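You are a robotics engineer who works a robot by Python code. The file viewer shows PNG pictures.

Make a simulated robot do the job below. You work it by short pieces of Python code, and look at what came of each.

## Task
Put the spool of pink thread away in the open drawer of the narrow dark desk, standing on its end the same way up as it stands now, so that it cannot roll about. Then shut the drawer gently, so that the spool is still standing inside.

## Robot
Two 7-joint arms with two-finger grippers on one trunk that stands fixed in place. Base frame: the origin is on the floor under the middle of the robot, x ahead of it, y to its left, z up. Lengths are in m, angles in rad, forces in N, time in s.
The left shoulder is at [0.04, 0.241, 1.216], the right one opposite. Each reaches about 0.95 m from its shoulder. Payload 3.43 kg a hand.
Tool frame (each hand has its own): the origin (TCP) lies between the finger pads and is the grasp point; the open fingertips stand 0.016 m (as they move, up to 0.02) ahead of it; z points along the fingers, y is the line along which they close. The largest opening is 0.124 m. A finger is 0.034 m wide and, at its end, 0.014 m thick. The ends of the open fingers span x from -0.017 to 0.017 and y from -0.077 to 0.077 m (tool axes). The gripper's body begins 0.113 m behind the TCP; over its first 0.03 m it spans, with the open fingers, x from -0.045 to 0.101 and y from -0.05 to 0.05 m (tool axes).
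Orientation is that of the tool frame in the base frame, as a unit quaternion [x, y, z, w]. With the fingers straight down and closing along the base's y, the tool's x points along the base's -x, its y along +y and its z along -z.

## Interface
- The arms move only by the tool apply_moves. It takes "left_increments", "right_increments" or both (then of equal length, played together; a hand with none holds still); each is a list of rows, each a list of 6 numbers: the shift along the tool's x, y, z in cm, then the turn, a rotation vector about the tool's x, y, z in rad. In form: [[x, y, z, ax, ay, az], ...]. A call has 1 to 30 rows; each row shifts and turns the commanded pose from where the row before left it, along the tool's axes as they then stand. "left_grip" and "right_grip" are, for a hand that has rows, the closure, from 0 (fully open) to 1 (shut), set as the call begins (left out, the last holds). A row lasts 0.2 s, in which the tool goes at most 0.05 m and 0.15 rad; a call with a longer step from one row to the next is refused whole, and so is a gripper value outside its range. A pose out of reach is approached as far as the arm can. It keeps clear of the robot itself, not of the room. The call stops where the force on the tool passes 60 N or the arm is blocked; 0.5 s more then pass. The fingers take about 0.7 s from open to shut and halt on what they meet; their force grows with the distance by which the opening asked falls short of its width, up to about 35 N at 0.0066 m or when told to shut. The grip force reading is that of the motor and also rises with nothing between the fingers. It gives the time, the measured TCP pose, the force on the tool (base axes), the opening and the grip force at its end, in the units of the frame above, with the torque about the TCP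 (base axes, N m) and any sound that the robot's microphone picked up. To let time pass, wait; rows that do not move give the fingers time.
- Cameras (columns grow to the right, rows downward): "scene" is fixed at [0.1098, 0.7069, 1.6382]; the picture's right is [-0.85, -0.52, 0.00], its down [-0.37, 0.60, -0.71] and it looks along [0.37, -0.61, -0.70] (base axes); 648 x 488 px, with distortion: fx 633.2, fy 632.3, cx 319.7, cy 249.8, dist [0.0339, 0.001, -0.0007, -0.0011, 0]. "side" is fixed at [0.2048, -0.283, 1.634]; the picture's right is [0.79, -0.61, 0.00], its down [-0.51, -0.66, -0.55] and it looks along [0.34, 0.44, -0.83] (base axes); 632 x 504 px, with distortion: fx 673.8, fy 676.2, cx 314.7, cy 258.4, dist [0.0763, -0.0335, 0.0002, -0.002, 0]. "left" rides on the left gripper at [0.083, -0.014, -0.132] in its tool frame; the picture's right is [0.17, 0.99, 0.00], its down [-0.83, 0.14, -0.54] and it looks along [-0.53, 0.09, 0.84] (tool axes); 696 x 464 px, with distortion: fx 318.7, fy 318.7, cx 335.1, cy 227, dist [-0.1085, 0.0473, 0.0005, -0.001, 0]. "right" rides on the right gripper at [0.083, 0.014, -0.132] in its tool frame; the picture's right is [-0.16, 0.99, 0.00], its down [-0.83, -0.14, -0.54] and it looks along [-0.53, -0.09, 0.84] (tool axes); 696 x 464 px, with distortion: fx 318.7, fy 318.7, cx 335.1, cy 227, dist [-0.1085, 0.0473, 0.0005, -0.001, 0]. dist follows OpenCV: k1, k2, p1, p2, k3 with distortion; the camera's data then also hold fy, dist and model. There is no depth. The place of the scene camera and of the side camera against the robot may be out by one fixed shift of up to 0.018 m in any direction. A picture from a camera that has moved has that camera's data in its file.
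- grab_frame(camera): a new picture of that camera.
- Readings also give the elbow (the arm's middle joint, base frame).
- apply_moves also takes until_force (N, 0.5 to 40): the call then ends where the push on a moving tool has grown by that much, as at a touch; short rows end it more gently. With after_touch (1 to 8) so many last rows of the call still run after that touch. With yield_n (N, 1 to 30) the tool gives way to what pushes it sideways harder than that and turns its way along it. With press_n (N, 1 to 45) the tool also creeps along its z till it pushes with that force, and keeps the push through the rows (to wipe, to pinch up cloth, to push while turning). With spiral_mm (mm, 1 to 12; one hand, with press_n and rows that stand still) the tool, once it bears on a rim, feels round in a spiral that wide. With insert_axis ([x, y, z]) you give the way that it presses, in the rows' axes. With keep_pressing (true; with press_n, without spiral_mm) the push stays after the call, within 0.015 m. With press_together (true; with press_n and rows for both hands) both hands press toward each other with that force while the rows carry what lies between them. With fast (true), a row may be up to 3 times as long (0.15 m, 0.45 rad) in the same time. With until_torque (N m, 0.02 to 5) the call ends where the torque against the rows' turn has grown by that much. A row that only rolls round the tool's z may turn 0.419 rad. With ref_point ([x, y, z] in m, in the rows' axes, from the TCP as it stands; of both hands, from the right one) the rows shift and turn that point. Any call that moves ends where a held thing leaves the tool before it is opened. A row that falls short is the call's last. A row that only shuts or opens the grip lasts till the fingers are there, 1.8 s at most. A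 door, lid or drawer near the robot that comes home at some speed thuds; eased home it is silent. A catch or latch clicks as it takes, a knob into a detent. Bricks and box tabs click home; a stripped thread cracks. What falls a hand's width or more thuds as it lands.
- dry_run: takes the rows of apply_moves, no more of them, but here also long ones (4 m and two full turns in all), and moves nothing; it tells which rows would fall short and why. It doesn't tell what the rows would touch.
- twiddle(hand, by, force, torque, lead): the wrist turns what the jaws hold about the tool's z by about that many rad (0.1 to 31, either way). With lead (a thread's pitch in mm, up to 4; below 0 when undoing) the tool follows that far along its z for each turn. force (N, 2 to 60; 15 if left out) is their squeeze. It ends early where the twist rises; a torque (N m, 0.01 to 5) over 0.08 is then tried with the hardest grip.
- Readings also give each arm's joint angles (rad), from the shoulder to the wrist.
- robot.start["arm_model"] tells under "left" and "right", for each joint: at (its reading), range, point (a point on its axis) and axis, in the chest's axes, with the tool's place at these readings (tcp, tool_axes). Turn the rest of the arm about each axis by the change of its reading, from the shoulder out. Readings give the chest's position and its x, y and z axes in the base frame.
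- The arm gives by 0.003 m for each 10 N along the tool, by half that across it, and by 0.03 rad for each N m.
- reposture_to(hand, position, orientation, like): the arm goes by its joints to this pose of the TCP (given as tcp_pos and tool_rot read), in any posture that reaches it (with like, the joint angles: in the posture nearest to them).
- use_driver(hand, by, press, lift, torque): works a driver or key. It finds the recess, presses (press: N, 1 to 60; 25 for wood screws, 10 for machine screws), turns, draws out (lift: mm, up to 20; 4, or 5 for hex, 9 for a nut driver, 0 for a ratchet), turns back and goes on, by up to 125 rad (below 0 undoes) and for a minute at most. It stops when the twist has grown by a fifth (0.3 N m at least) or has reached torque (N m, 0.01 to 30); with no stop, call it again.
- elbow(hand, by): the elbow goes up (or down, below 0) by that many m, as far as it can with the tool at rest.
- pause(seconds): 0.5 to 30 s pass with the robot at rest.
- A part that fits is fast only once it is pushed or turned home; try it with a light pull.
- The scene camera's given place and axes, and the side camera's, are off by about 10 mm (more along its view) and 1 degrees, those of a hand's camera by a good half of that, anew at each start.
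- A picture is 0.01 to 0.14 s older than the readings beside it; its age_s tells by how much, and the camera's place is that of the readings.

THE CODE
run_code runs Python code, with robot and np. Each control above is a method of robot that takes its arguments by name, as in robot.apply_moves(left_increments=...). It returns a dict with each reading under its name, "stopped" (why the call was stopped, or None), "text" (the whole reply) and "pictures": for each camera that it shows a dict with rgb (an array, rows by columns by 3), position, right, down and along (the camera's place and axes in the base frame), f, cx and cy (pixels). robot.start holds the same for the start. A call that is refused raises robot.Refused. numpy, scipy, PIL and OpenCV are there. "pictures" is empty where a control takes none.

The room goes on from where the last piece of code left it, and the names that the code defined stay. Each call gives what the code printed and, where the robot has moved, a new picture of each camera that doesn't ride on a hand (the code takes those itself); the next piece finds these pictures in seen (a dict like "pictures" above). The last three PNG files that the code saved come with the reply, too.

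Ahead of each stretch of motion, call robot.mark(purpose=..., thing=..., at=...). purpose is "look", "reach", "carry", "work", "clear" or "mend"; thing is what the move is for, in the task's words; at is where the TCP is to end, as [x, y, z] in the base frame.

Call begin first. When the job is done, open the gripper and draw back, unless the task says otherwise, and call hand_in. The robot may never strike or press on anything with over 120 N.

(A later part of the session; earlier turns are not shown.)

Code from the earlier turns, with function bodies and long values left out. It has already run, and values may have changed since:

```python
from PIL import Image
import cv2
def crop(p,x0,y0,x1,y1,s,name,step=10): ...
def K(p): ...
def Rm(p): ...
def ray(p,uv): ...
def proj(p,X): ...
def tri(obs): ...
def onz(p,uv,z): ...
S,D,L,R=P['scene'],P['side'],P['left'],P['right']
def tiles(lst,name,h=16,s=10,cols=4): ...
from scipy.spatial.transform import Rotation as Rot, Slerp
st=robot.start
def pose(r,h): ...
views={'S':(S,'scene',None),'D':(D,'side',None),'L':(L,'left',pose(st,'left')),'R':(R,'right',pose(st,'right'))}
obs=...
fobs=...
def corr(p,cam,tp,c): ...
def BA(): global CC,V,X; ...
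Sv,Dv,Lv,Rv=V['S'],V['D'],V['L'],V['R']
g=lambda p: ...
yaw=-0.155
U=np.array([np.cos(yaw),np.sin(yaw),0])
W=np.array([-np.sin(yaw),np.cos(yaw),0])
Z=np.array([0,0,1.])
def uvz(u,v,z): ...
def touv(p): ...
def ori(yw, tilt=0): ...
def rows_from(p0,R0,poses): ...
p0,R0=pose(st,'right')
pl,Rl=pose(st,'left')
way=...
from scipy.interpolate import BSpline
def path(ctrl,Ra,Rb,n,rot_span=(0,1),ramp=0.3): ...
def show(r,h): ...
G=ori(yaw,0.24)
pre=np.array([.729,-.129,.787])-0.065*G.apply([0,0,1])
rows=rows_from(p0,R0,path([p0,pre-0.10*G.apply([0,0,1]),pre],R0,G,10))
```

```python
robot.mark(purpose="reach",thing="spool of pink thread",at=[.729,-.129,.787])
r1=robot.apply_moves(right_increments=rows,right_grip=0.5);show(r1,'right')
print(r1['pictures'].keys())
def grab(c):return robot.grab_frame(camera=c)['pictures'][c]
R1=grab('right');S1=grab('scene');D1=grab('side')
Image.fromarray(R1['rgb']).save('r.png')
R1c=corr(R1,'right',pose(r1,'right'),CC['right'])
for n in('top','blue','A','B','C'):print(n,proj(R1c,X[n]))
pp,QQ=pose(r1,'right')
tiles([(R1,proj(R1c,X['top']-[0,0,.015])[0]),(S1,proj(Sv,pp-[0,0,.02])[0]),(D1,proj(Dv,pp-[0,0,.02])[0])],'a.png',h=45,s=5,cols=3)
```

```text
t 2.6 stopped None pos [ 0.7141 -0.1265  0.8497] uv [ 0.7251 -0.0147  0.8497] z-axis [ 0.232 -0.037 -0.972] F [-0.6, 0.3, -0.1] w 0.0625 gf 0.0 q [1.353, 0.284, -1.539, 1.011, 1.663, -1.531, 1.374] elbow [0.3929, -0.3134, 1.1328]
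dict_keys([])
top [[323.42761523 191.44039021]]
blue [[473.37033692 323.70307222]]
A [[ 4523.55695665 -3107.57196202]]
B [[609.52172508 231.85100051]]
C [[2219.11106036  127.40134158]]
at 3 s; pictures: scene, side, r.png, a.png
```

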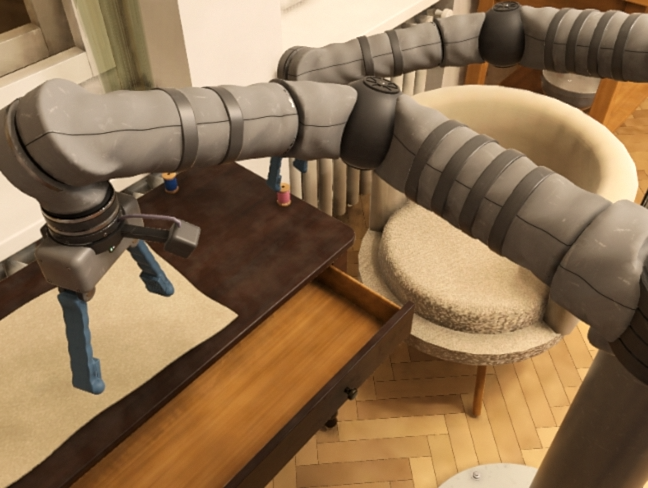

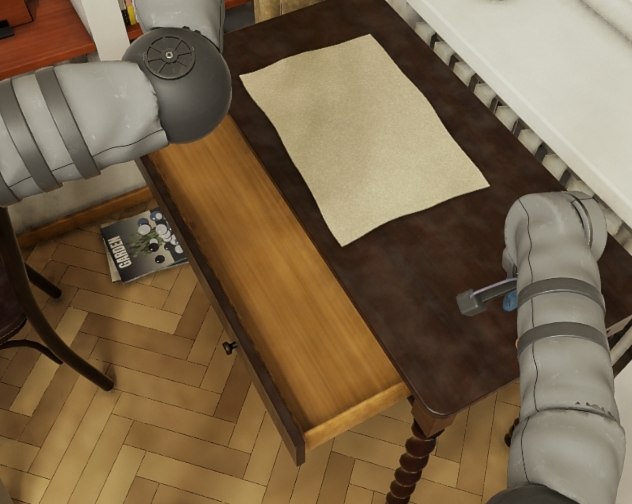

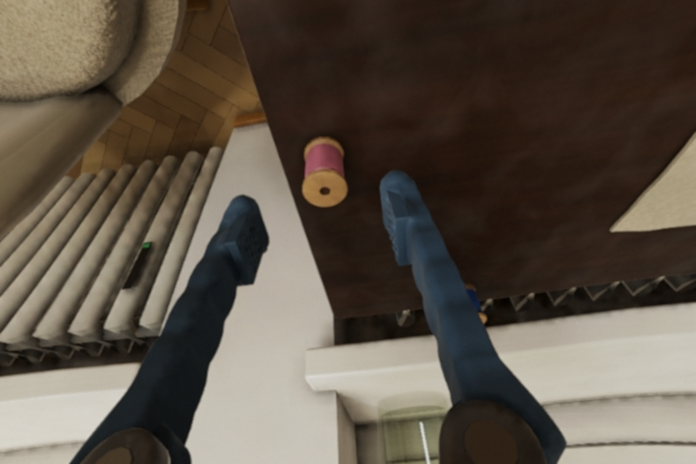

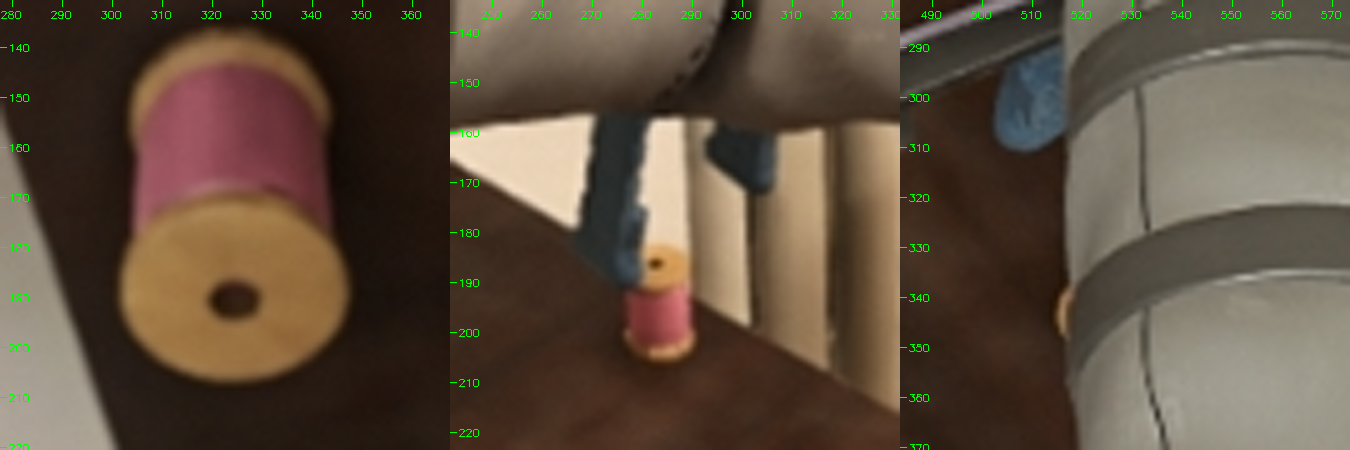

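```python
tp1=pose(r1,'right');views['R1']=(R1,'right',tp1)
obs['top']['R1']=(324.4,190.5);obs['B']['R1']=(610,231)
def fo(v,tp,s,uv,w): # finger ball at another opening
    return (v,(tp[0]+tp[1].apply([0,s*(w-0.124)/2,0.003]),tp[1]),s,uv)
fobs+=[fo('D',tp1,1,(508,305),.0625),fo('S',tp1,1,(277,187),.0625),fo('S',tp1,-1,(303.3,168.8),.0625),fo('R1',tp1,-1,(243,212),.0625),fo('R1',tp1,1,(397,187),.0625)]
BA()
for z in(.755,.76,.765):print(z,proj(V['R1'],[X['top'][0],X['top'][1],z]))
print('diam',np.linalg.norm(onz(V['R1'],(301.6,189.5),X['top'][2]-.002)-onz(V['R1'],(347.2,188),X['top'][2]-.002)))
im=crop(R1,280,125,370,220,8,None)
for z in(X['top'][2],0.761):
    a=np.linspace(0,2*np.pi,50);c=np.c_[X['top'][0]+.0147*np.cos(a),X['top'][1]+.0147*np.sin(a),np.full(50,z)]
    for q in proj(V['R1'],c):cv2.circle(im,(int((q[0]-280+.5)*8),int((q[1]-125+.5)*8)),1,(0,255,255),-1)
Image.fromarray(im).save('a.png')
```

```text
cost 12.654409642613341 max 1.7187768839864799 ball [0.0101 0.07   0.0082]
scene [ 0.011  -0.017  -0.0031  0.0076 -0.0028  0.0094]
side [ 0.0059 -0.0061  0.0189 -0.0048 -0.0065 -0.0007]
left [ 0.0058  0.0019  0.0013 -0.0048  0.0001  0.0101]
right [-0.0022  0.0069  0.0044 -0.0031  0.002  -0.0003]
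top [ 0.7297 -0.1291  0.802 ]
blue [ 0.9586 -0.037   0.8023]
A [0.6244 0.1674 0.7605]
B [0.9052 0.1129 0.7607]
E [0.7123 0.5928 0.7667]
C [0.994  0.5389 0.7638]
fo [ 0.3794 -0.0394  0.7348]
fi [ 0.3906 -0.042   0.736 ]
fb [ 0.379  -0.0399  0.6457]
knob [0.3923 0.1625 0.6943]
0.755 [[323.30642639 149.23428069]]
0.76 [[323.40577075 153.03473548]]
0.765 [[323.50858622 156.96082838]]
diam 0.028401760508813517
at 3 s; pictures: a.png
```

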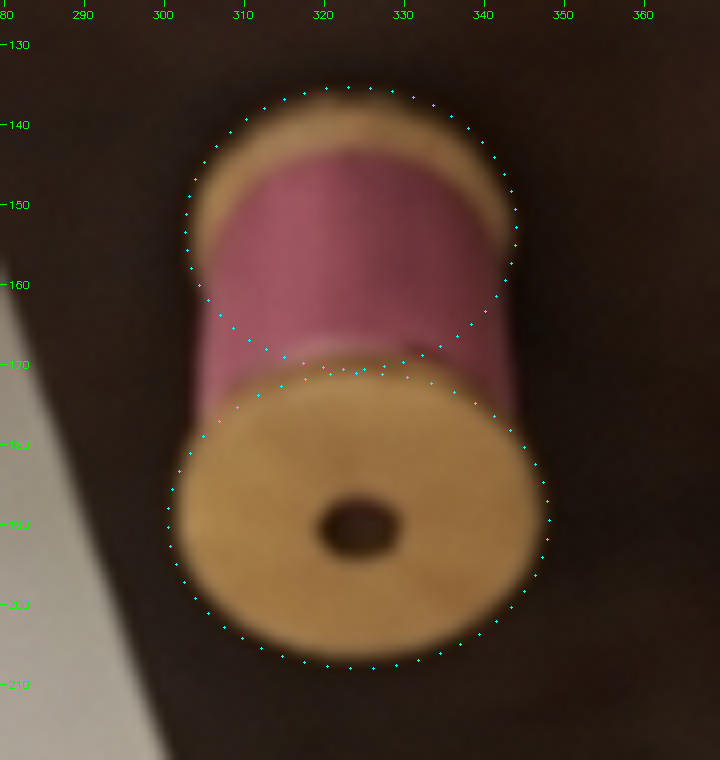

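```python
gp=np.array([.7300,-.1292,.7878])
robot.mark(purpose="reach",thing="spool of pink thread",at=gp.tolist())
p,Q=pose(r1,'right')
r2=robot.apply_moves(right_increments=rows_from(p,Q,path([p,gp],Q,G,5)));show(r2,'right')
if r2['stopped'] is None and np.linalg.norm(r2['right_force'])<3:
    r3=robot.apply_moves(right_increments=[[0]*6],right_grip=0.82);show(r3,'right');print(r3['text'])
R3=grab('right');Image.fromarray(R3['rgb']).save('r.png')
tiles([(R3,(325,225)),(grab('scene'),(285,190))],'a.png',h=60,s=5,cols=2)
```

```text
t 4.1 stopped None pos [ 0.7289 -0.1304  0.7884] uv [ 0.7403 -0.0163  0.7884] z-axis [ 0.238 -0.033 -0.971] F [0.0, 0.4, -0.5] w 0.0625 gf 0.1 q [1.264, 0.194, -1.525, 0.789, 1.578, -1.391, 1.223] elbow [0.3912, -0.2822, 1.1064]
t 5.1 stopped None pos [ 0.729  -0.1304  0.7883] uv [ 0.7404 -0.0163  0.7883] z-axis [ 0.24  -0.033 -0.97 ] F [-0.2, 0.0, -0.2] w 0.0226 gf 0.1 q [1.264, 0.194, -1.525, 0.789, 1.578, -1.391, 1.223] elbow [0.3912, -0.2822, 1.1064]
t: 5.1
left_tcp_pos: [0.5319, 0.4402, 1.0863]
left_tool_rot: [-0.099, 0.995, 0.0, 0.001]
left_force: [-0.4, 0.3, -0.5]
left_mean force: [0.03, -0.17, -0.09]
left_wrist_torque: [-0.01, 0.01, 0.0]
left_gripper_width: 0.1238
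left_grasp_force: 0.0
left_joint angles: [1.588, -0.326, 1.272, 1.552, 0.654, 2.393, 1.206]
left_elbow: [0.3962, 0.151, 1.2301]
right_tcp_pos: [0.729, -0.1304, 0.7883]
right_tool_rot: [0.079, 0.989, -0.007, 0.122]
right_force: [-0.2, 0.0, -0.2]
right_mean force: [-0.07, 0.04, 0.05]
right_wrist_torque: [0.0, 0.01, 0.02]
right_gripper_width: 0.0226
right_grasp_force: 0.1
right_joint angles: [1.264, 0.194, -1.525, 0.789, 1.578, -1.391, 1.223]
right_elbow: [0.3912, -0.2822, 1.1064]
right joints allow a turn about the tool's z of: [1.745, -4.189]
chest position: [-0.0005, 0.0001, 1.2164]
chest axes: [[1.0, 0.0, 0.0], [0.0, 1.0, 0.0], [0.0, 0.0, 1.0]]
at 5 s; pictures: scene, side, r.png, a.png
```

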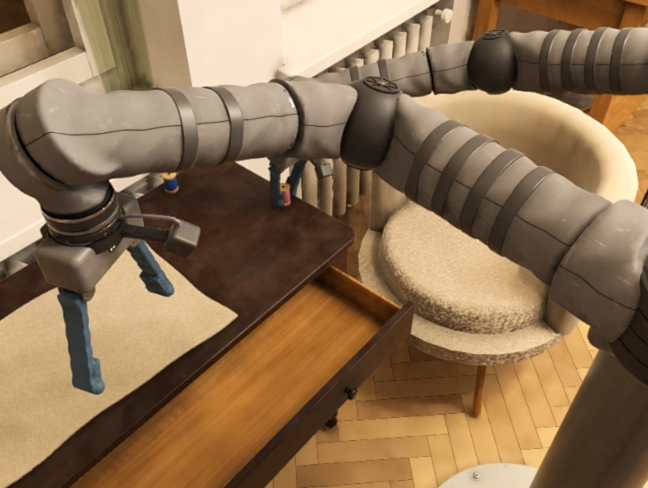

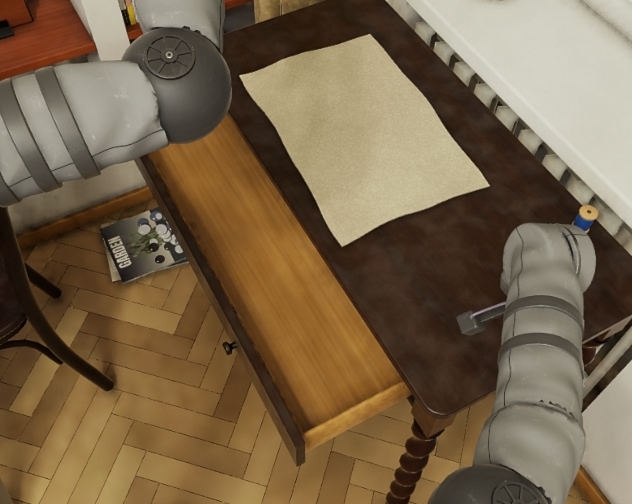

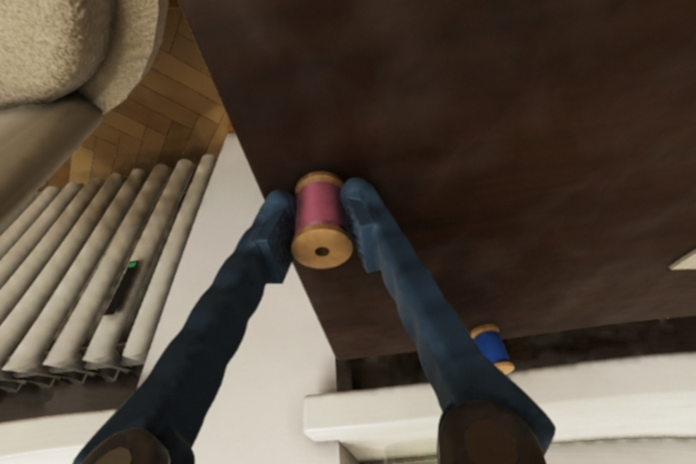

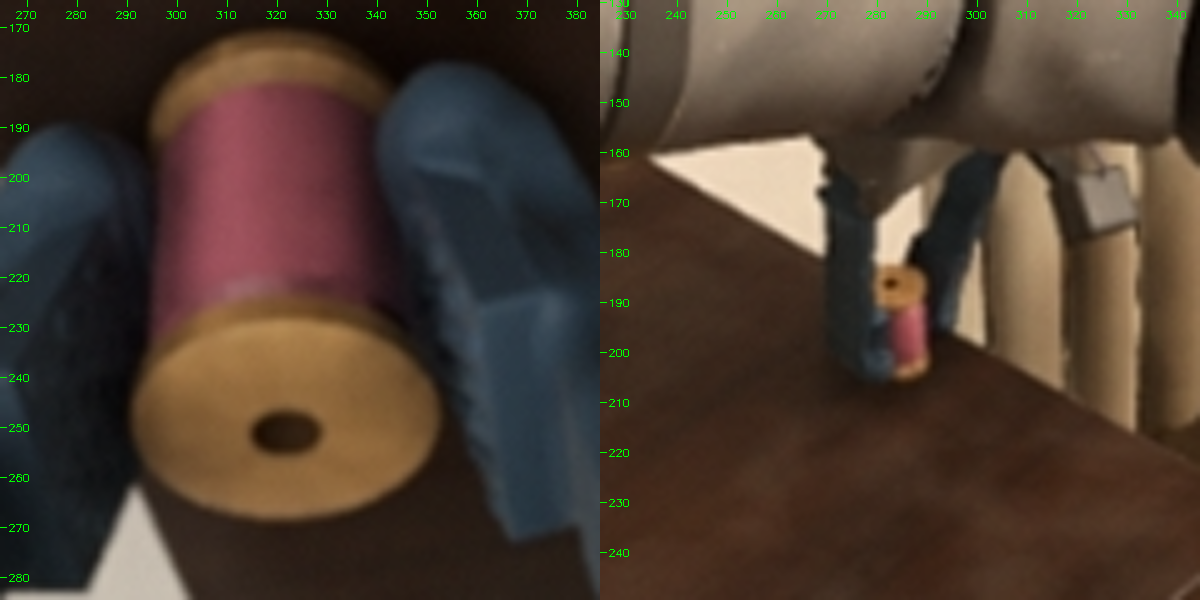

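```python
r3=robot.apply_moves(right_increments=[[0]*6],right_grip=0.89);show(r3,'right')
R3b=grab('right');Image.fromarray(R3b['rgb']).save('r.png')
tiles([({'rgb':g(R3)},(325,225)),({'rgb':g(R3b)},(325,225)),(grab('scene'),(285,190))],'a.png',h=60,s=4,cols=3)
```

```text
t 5.9 stopped None pos [ 0.729  -0.1304  0.7883] uv [ 0.7404 -0.0163  0.7883] z-axis [ 0.24  -0.033 -0.97 ] F [1.0, 0.7, 0.0] w 0.0167 gf 13.4 q [1.264, 0.194, -1.525, 0.789, 1.578, -1.391, 1.223] elbow [0.3912, -0.2822, 1.1064]
at 6 s; pictures: scene, side, r.png, a.png
```

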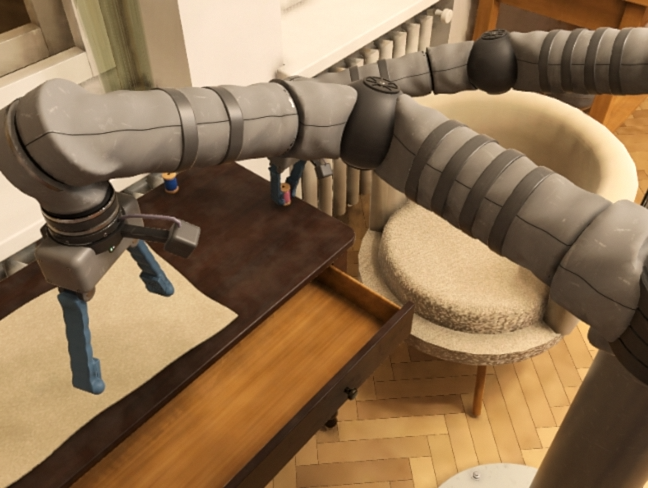

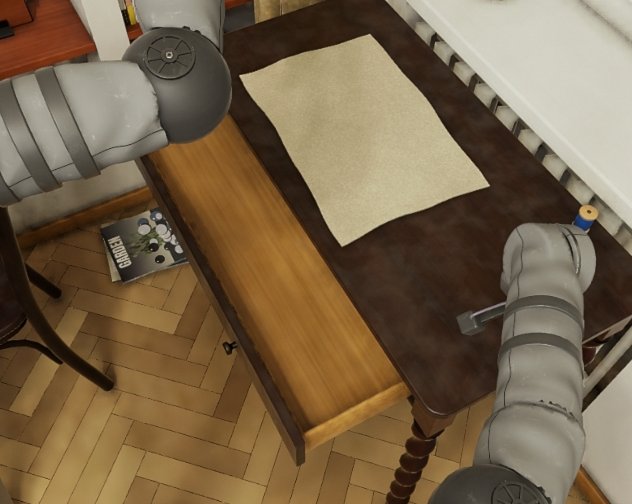

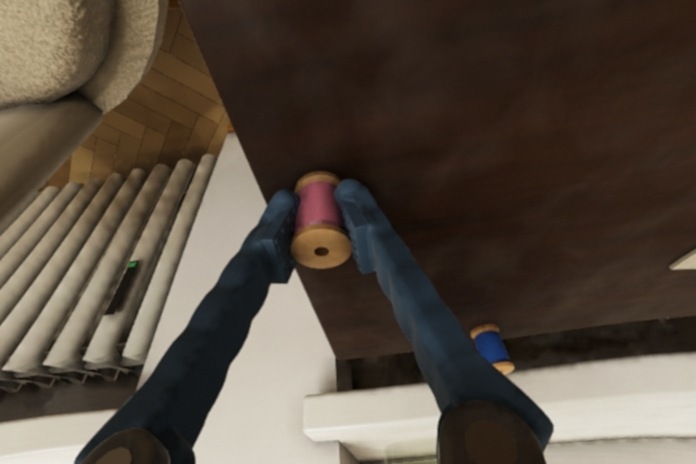

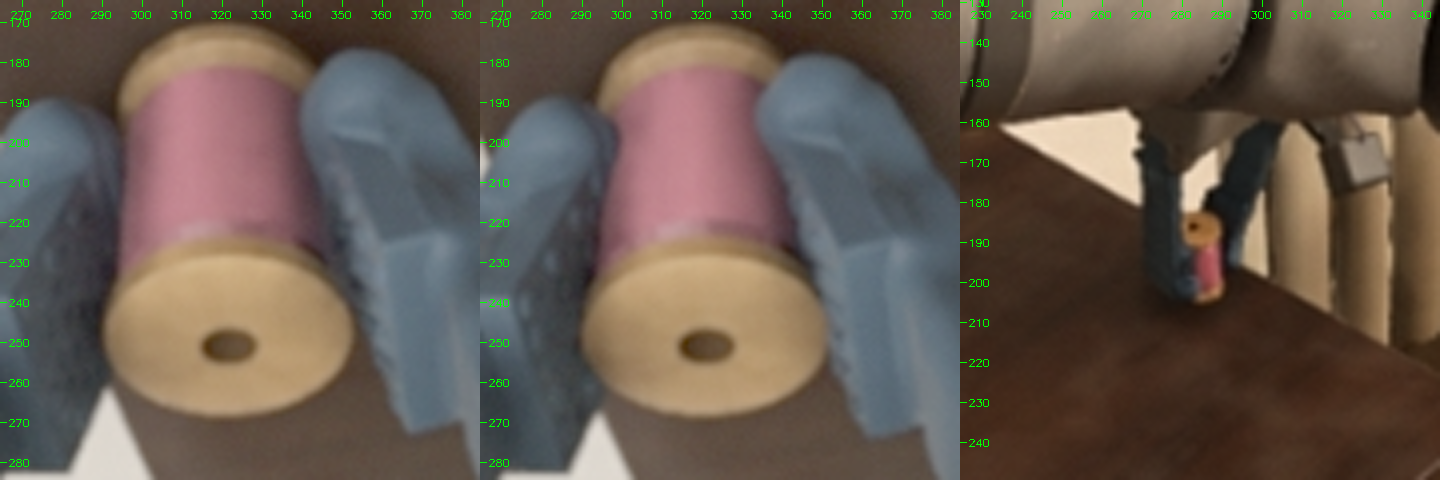

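```python
robot.mark(purpose="carry",thing="spool of pink thread",at=uvz(.49,.17,.686).tolist())
p,Qg=pose(r3,'right')
rows=rows_from(p,Qg,path([p,p+[-.003,0,.062],uvz(.49,.17,.85),uvz(.49,.17,.708)],Qg,Qg,15))
print(np.linalg.norm(np.array(rows)[:,:3],axis=1).round(1))
d=robot.dry_run(right_increments=rows)['text'];print(d)
if 'every row' in d:
    r4=robot.apply_moves(right_increments=rows);show(r4,'right')
    R4=grab('right');Image.fromarray(R4['rgb']).save('r.png')
    pp,_=pose(r4,'right');S4=grab('scene');D4=grab('side')
    tiles([(R4,(325,225)),(S4,proj(V['S'],pp)[0]),(D4,proj(V['D'],pp)[0])],'a.png',h=60,s=4,cols=3)
```

```text
[0.6 1.8 2.7 3.4 3.6 3.6 3.6 3.6 3.6 3.6 3.6 3.4 2.8 1.8 0.6]
every row is in reach
t 9.4 stopped None pos [0.5106 0.0933 0.7081] uv [0.4901 0.171  0.7081] z-axis [ 0.24  -0.035 -0.97 ] F [0.6, -0.3, -0.5] w 0.0167 gf 12.8 q [1.131, -0.024, -1.775, 1.265, 1.377, -1.515, 2.07] elbow [0.3683, -0.2029, 1.0553]
at 9 s; pictures: scene, side, r.png, a.png
```

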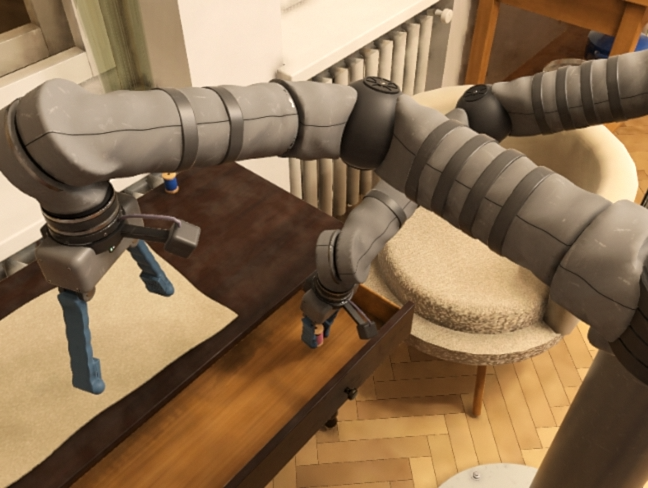

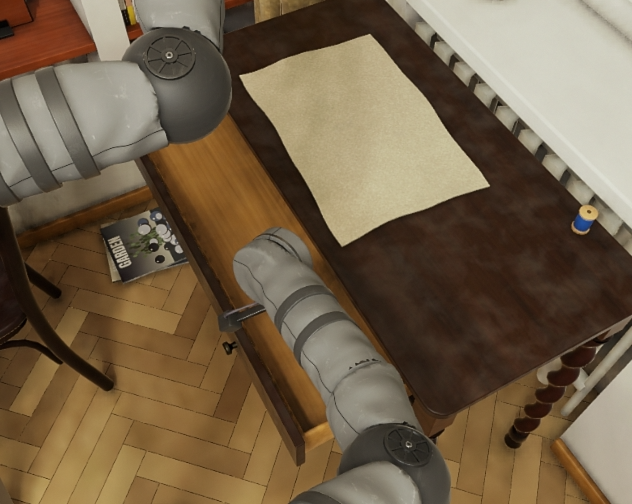

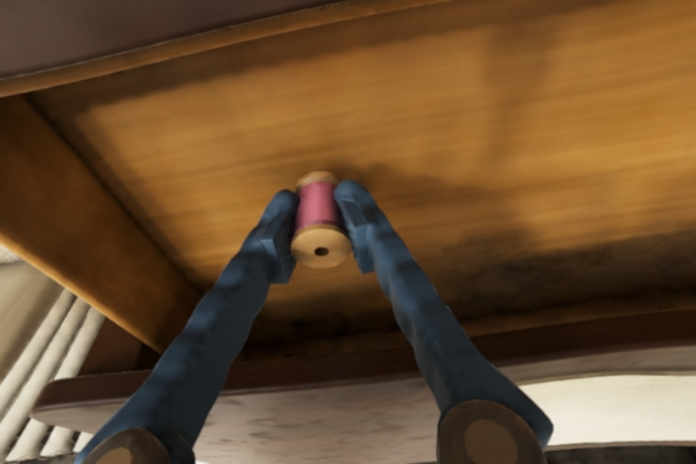

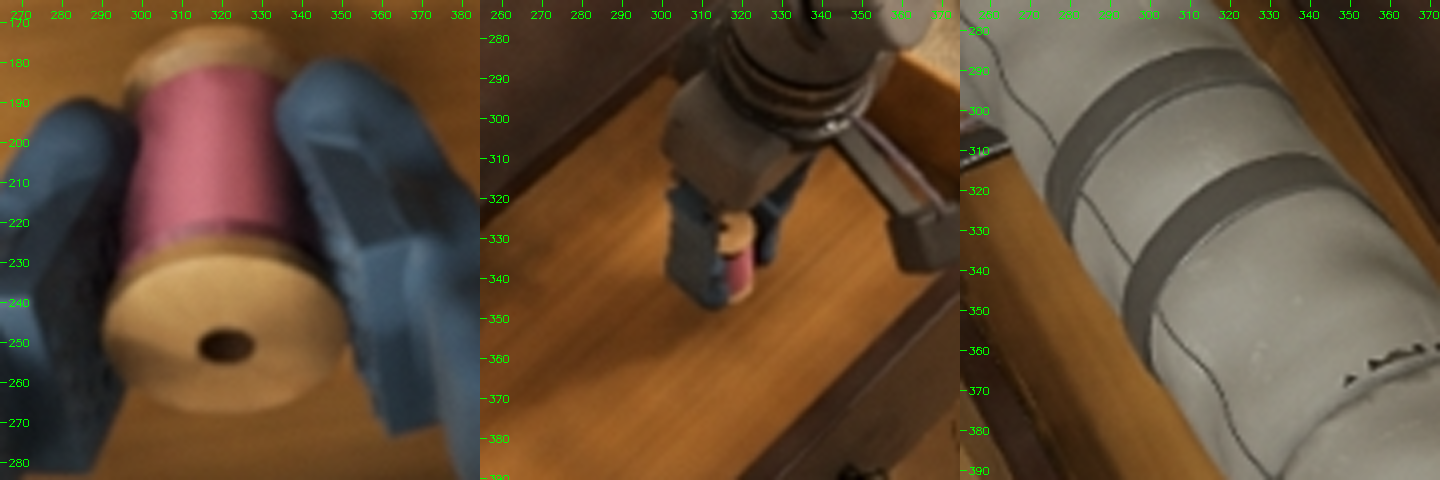

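```python
p,Q=pose(r4,'right')
dz=np.cumsum([.004,.004,.004,.003]+[.002]*11)
r5=robot.apply_moves(right_increments=rows_from(p,Q,[(p-Z*d,Q) for d in dz]),until_force=2.0);show(r5,'right')
R5=grab('right');Image.fromarray(R5['rgb']).save('r.png')
pp,_=pose(r5,'right')
tiles([(R4,(325,225)),(R5,(325,225)),(grab('scene'),proj(V['S'],pp)[0])],'a.png',h=60,s=4,cols=3)
```

```text
t 11.6 stopped stopped in row 9 (right hand): the force on the tool changed by as much as was asked; the commanded pose now lies on the row's line, as far along as the tool got pos [0.5121 0.0941 0.6874] uv [0.4914 0.172  0.6874] z-axis [ 0.24  -0.033 -0.97 ] F [-0.7, 0.6, 0.1] w 0.0167 gf 13.3 q [1.107, -0.044, -1.799, 1.208, 1.349, -1.461, 2.04] elbow [0.3621, -0.1959, 1.0451]
at 12 s; pictures: scene, side, r.png, a.png
```

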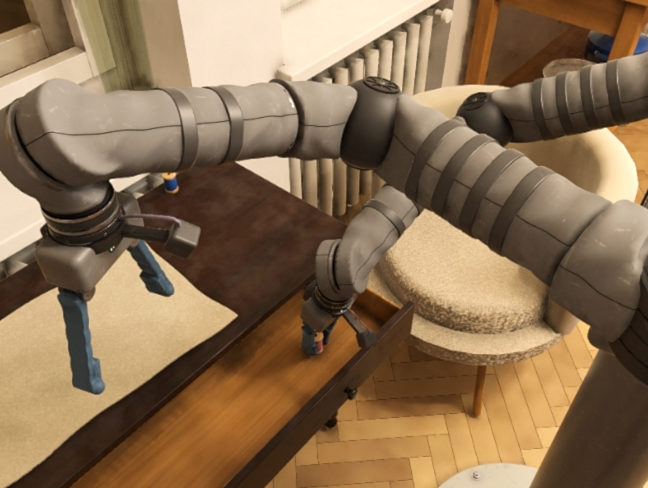

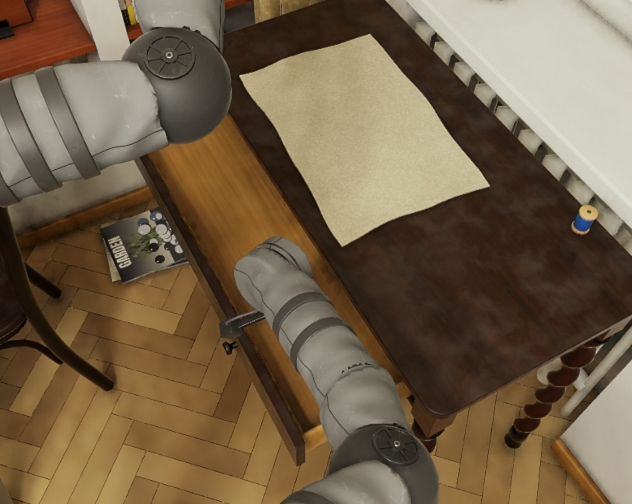

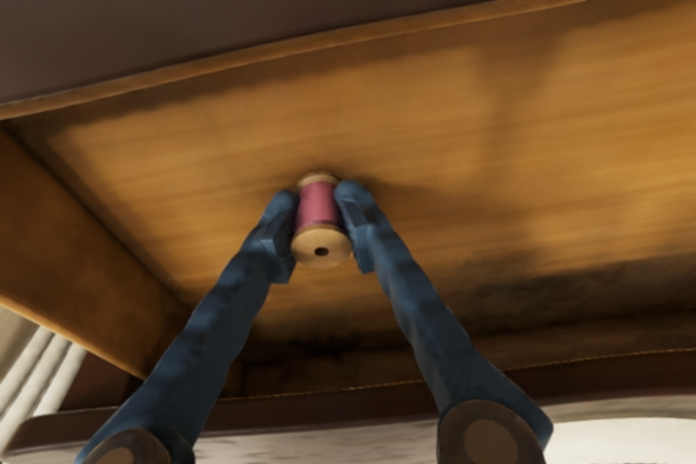

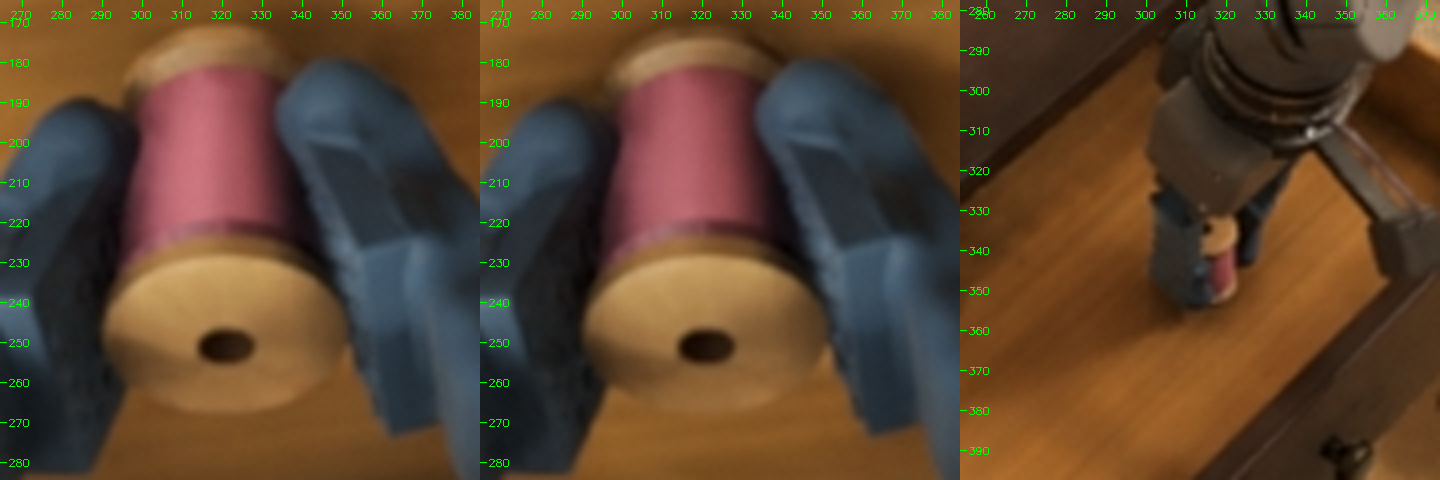

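```python
p,Q=pose(r5,'right');up=p+0.088*Z-0.016*U
robot.mark(purpose="clear",thing="spool of pink thread",at=up.tolist())
r6=robot.apply_moves(right_increments=[[0]*6],right_grip=0.56);show(r6,'right')
R6=grab('right')
if r6['right_gripper_width']>0.045:
    r7=robot.apply_moves(right_increments=rows_from(p,Q,path([p,p+0.05*Z,up],Q,Q,5)));show(r7,'right')
R7=grab('right');Image.fromarray(R7['rgb']).save('r.png');S7=grab('scene');D7=grab('side')
tiles([(R6,(325,225)),(S7,proj(V['S'],p)[0])],'a.png',h=60,s=4,cols=2)
```

```text
t 12.3 stopped None pos [0.5124 0.0933 0.6866] uv [0.4919 0.1713 0.6866] z-axis [ 0.24  -0.033 -0.97 ] F [0.3, -0.3, 0.8] w 0.0547 gf 0.1 q [1.107, -0.04, -1.799, 1.21, 1.349, -1.461, 2.039] elbow [0.3628, -0.1954, 1.0455]
t 13.8 stopped None pos [0.4957 0.0956 0.775 ] uv [0.475 0.171 0.775] z-axis [ 0.24  -0.033 -0.97 ] F [0.1, 0.4, -0.2] w 0.0547 gf 0.0 q [1.241, 0.016, -1.749, 1.457, 1.508, -1.66, 2.215] elbow [0.3822, -0.2179, 1.0935]
at 14 s; pictures: scene, side, r.png, a.png
```

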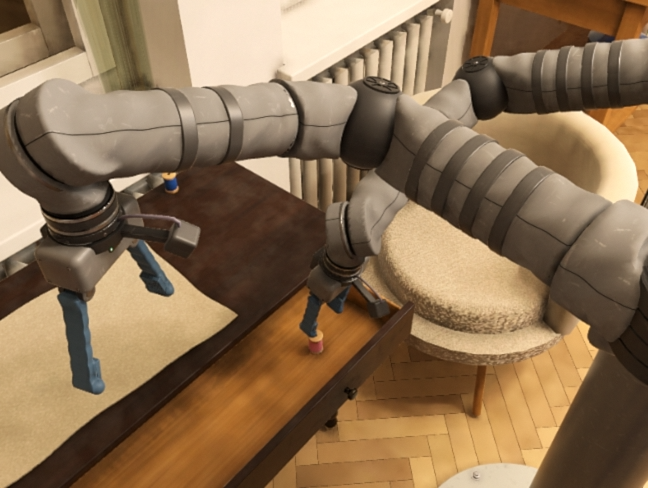

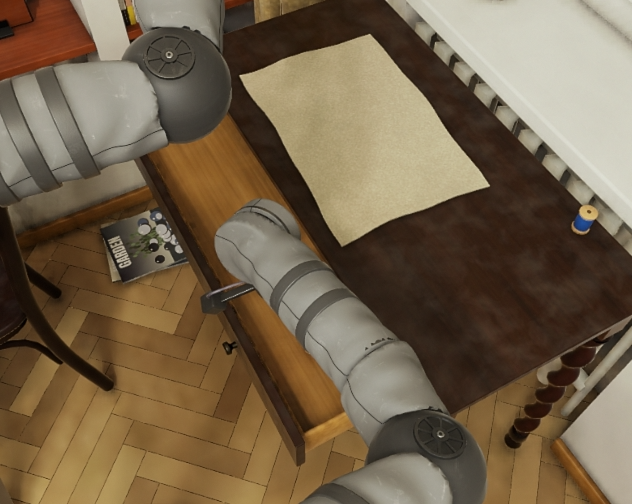

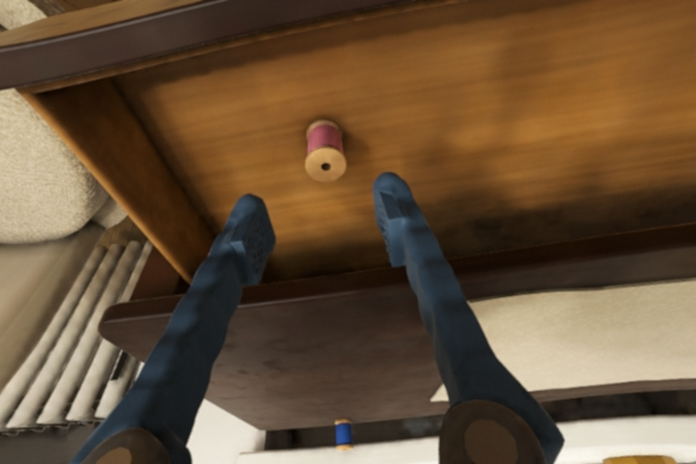

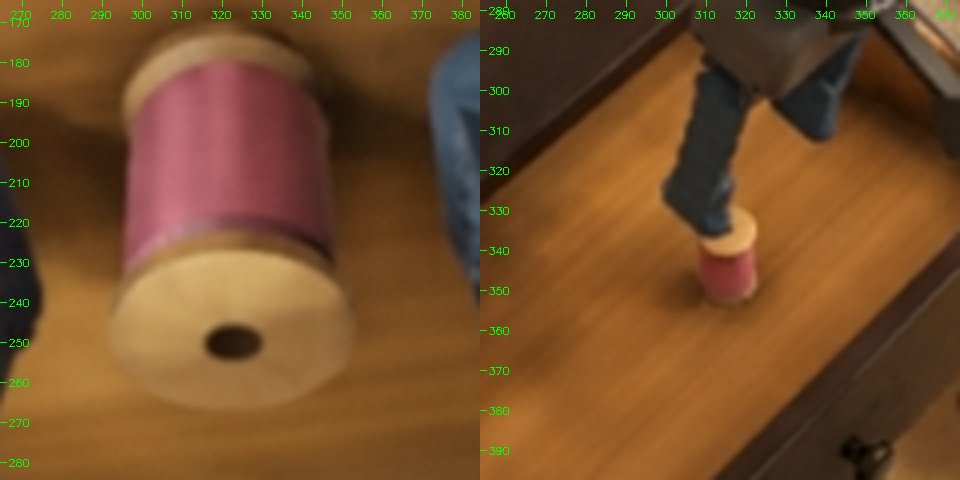

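```python
Sv,Dv=V['S'],V['D']
R5c=corr(R5,'right',pose(r5,'right'),CC['right']);R7c=corr(R7,'right',pose(r7,'right'),CC['right'])
print('spool top',touv(tri([(R5c,(321,251)),(R7c,(325.5,166.5))])[0]))
print('leg block corner',[ (touv(a),b) for a,b in [tri([(Dv,(428,437)),(R5c,(91,349)),(R7c,(154,246))])]])
print('front outer top',touv(onz(R7c,(0,48),.735)),touv(onz(R7c,(200,3),.735)),[touv(onz(Sv,u,.735)) for u in[(413.5,304),(280,439)]],touv(onz(Dv,(139.5,157),.735)))
tiles([({'rgb':g(D)},(430,420)),({'rgb':g(R5)},(105,375)),({'rgb':g(R7)},(160,270)),({'rgb':g(S)},(340,270))],'a.png',h=45,s=5,cols=2)
p,Q=pose(r7,'right');GP=ori(0.0,0.7)
startp=uvz(.340,.285,.69)
pathA=path([p,uvz(.39,.24,.79),uvz(.325,.285,.77),uvz(.325,.285,.70),startp],Q,GP,12,rot_span=(0,.85))
rowsA=rows_from(p,Q,pathA)
for q,QQ in pathA:print(touv(q),touv(q+QQ.apply([-.017,0,.02])),touv(q+QQ.apply([.017,0,.02])))
print(robot.dry_run(right_increments=rows_from(p,Q,pathA+[(uvz(u,.285,.69),GP) for u in(.4,.45,.5,.55,.58)]))['text'])
```

```text
spool top [0.4896 0.1716 0.7017]
leg block corner [(array([ 0.5759, -0.0324,  0.6753]), [0.0134, 0.0163, 0.0132])]
front outer top [0.3809 0.0559 0.735 ] [0.3805 0.1423 0.735 ] [array([0.381 , 0.0198, 0.735 ]), array([0.3812, 0.3775, 0.735 ])] [0.3781 0.6182 0.735 ]
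[0.4703 0.1748 0.7758] [0.4919 0.1749 0.7608] [0.459  0.1749 0.7521]
[0.4572 0.1854 0.778 ] [0.4792 0.1858 0.7637] [0.4466 0.1855 0.7539]
[0.4379 0.2009 0.7807] [0.4606 0.2017 0.7675] [0.4286 0.2009 0.7561]
[0.416  0.2183 0.783 ] [0.4394 0.2196 0.7711] [0.4081 0.2182 0.7579]
[0.3939 0.2355 0.784 ] [0.4179 0.2373 0.7735] [0.3874 0.2354 0.7586]
[0.3715 0.2524 0.7829] [0.396  0.2547 0.7738] [0.3665 0.2523 0.7571]
[0.3492 0.2682 0.7768] [0.3742 0.271  0.7691] [0.3457 0.2681 0.7508]
[0.331  0.2809 0.7604] [0.3562 0.2842 0.7542] [0.3289 0.2808 0.7342]
[0.325  0.285  0.7338] [0.3505 0.2888 0.729 ] [0.3244 0.285  0.7076]
[0.3279 0.285  0.7091] [0.3535 0.289  0.7048] [0.3278 0.285  0.6829]
[0.3354 0.285  0.694 ] [0.361  0.289  0.6896] [0.3353 0.285  0.6677]
[0.34  0.285 0.69 ] [0.3656 0.289  0.6857] [0.3399 0.285  0.6638]
right hand would fall short: row 8, 9, 10, 11, 12, 13, 15, 16, 17 (row 8: the arm would meet the robot's body; short by 0.003 m and 0.0 rad; no clear posture reaches the last pose from here; it does with the tool turned by [0.401, 0.0, 0.332] rad about the base axes)
at 14 s; pictures: scene, side, a.png
```

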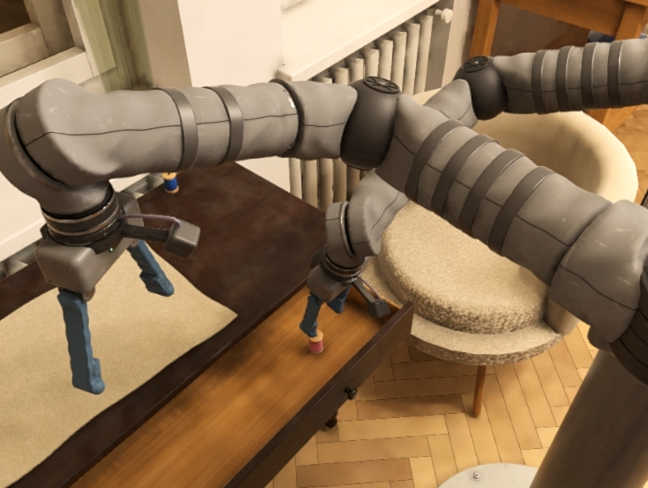

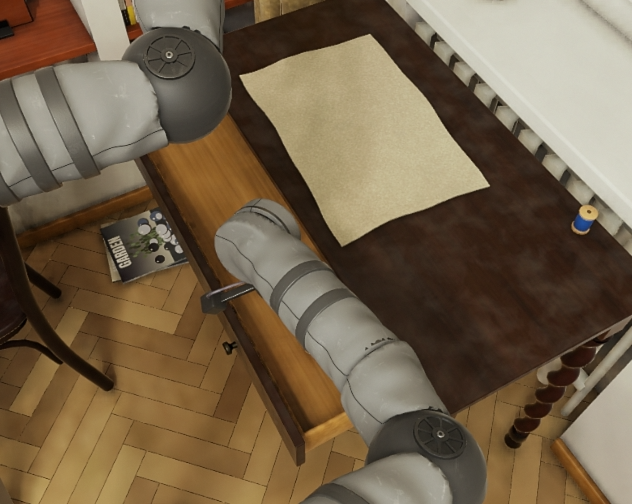

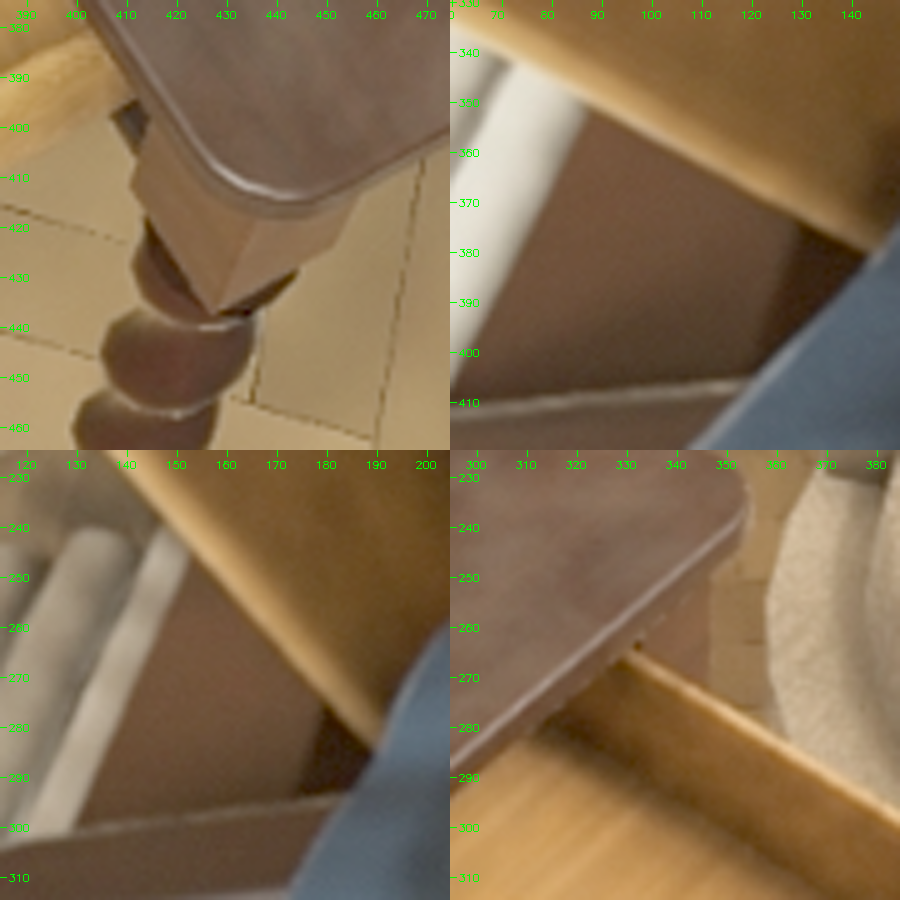

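```python
def tri2(obs):
    A=np.zeros((2,2));b=np.zeros(2)
    for pc,uv in obs:
        o,d=ray(pc,uv);d=d[:2]/np.linalg.norm(d[:2]);M=np.eye(2)-np.outer(d,d);A+=M;b+=M@o[:2]
    return touv(np.r_[np.linalg.solve(A,b),0])
print('leg outer edge',tri2([(Dv,(427.3,437)),(R5c,(87,351)),(R7c,(152,245)),(Sv,(346.6,265))]))
print('leg inner edge',tri2([(Dv,(410.7,411)),(R5c,(129,375)),(R7c,(179.5,277)),(Sv,(333.5,264))]))
import time
for v,yw,T in[(.275,.3,.6),(.275,.5,.7),(.275,.6,.8),(.22,0,.6),(.22,yaw,.55),(.22,.2,.6),(.17,0,.7)]:
    GP=ori(yw,T);sp=uvz(.335,v,.692)
    pa=path([p,uvz(.39,(v*2+.17)/3,.79),uvz(.32,v,.775),uvz(.32,v,.70),sp],Q,GP,12,rot_span=(0,.85))
    print(v,yw,T,robot.dry_run(right_increments=rows_from(p,Q,pa+[(uvz(u,v,.692),GP) for u in(.38,.42,.46,.5,.54,.575)]))['text'])
```

```text
leg outer edge [ 0.5814 -0.0324  0.    ]
leg inner edge [0.5806 0.0142 0.    ]
0.275 0.3 0.6 every row is in reach
0.275 0.5 0.7 every row is in reach
0.275 0.6 0.8 every row is in reach
0.22 0 0.6 every row is in reach
0.22 -0.155 0.55 every row is in reach
0.22 0.2 0.6 every row is in reach
0.17 0 0.7 every row is in reach
at 14 s; pictures: scene, side
```

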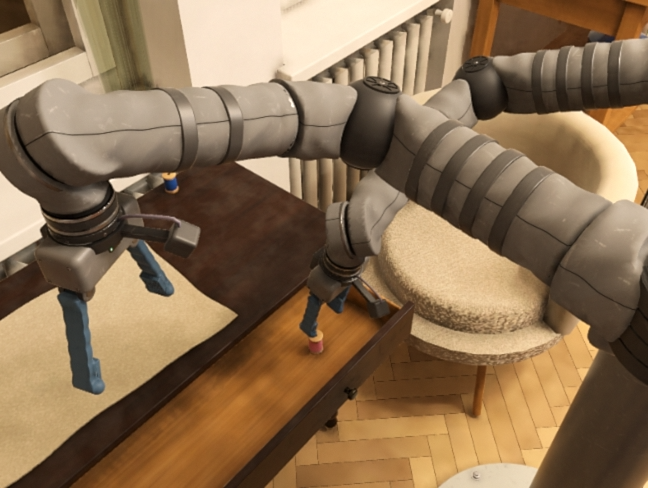

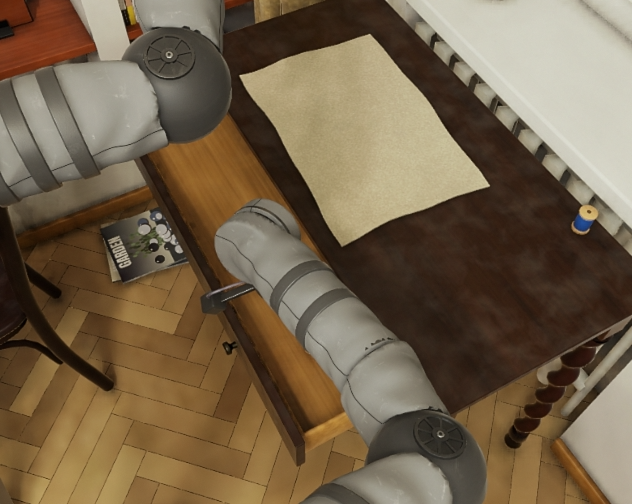

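```python
p,Q=pose(r7,'right');GP=ori(-0.06,0.55);sp=uvz(.316,.220,.696)
pa=path([p,uvz(.39,.20,.79),uvz(.303,.22,.775),uvz(.308,.22,.71),sp],Q,GP,11,rot_span=(0,.85))
rows=rows_from(p,Q,pa)
for q,QQ in pa:print(touv(q),touv(q+QQ.apply([-.017,0,.02])),touv(q+QQ.apply([.017,0,.02])))
d=robot.dry_run(right_increments=rows_from(p,Q,pa+[(uvz(u,.22,.696),GP) for u in(.35,.38,.42,.46,.5,.54,.56)]))['text'];print(d)
if 'every row' in d:
    robot.mark(purpose="reach",thing="knob of the open drawer",at=sp.tolist())
    r8=robot.apply_moves(right_increments=rows,right_grip=1.0);show(r8,'right')
    R8=grab('right');Image.fromarray(g(R8)).save('r.png');S8=grab('scene');D8=grab('side')
    tiles([({'rgb':g(R8)},(325,205)),({'rgb':g(S8)},proj(Sv,sp)[0]),({'rgb':g(D8)},proj(Dv,sp)[0])],'a.png',h=60,s=4,cols=3)
```

```text
[0.4687 0.1731 0.7761] [0.4902 0.1732 0.761 ] [0.4573 0.1733 0.7525]
[0.451  0.1791 0.7789] [0.4729 0.1793 0.7644] [0.4403 0.1791 0.755 ]
[0.4259 0.1873 0.7822] [0.4483 0.1878 0.7686] [0.4161 0.1872 0.7578]
[0.3986 0.1958 0.7845] [0.4215 0.1967 0.7718] [0.3898 0.1957 0.7598]
[0.371  0.2038 0.7848] [0.3944 0.205  0.7731] [0.3632 0.2036 0.7598]
[0.3433 0.2107 0.7819] [0.3672 0.2123 0.7712] [0.3366 0.2105 0.7565]
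[0.3175 0.2168 0.7714] [0.3418 0.2186 0.7617] [0.3119 0.2164 0.7458]
[0.3054 0.22   0.7467] [0.33   0.2221 0.738 ] [0.3008 0.2196 0.7209]
[0.3082 0.22   0.7203] [0.3331 0.2224 0.7121] [0.3042 0.2196 0.6943]
[0.3131 0.22   0.7021] [0.3379 0.2224 0.694 ] [0.3091 0.2196 0.6762]
[0.316 0.22  0.696] [0.3408 0.2224 0.6878] [0.312  0.2196 0.6701]
every row is in reach
t 16.5 stopped None pos [0.3453 0.1705 0.6973] uv [0.3148 0.2218 0.6973] z-axis [ 0.519 -0.034 -0.854] F [-0.5, 0.0, -0.7] w 0.0 gf 30.4 q [0.836, -0.199, -1.881, 1.515, 1.019, -2.019, 2.632] elbow [0.2957, -0.1373, 0.9734]
at 16 s; pictures: scene, side, r.png, a.png
```

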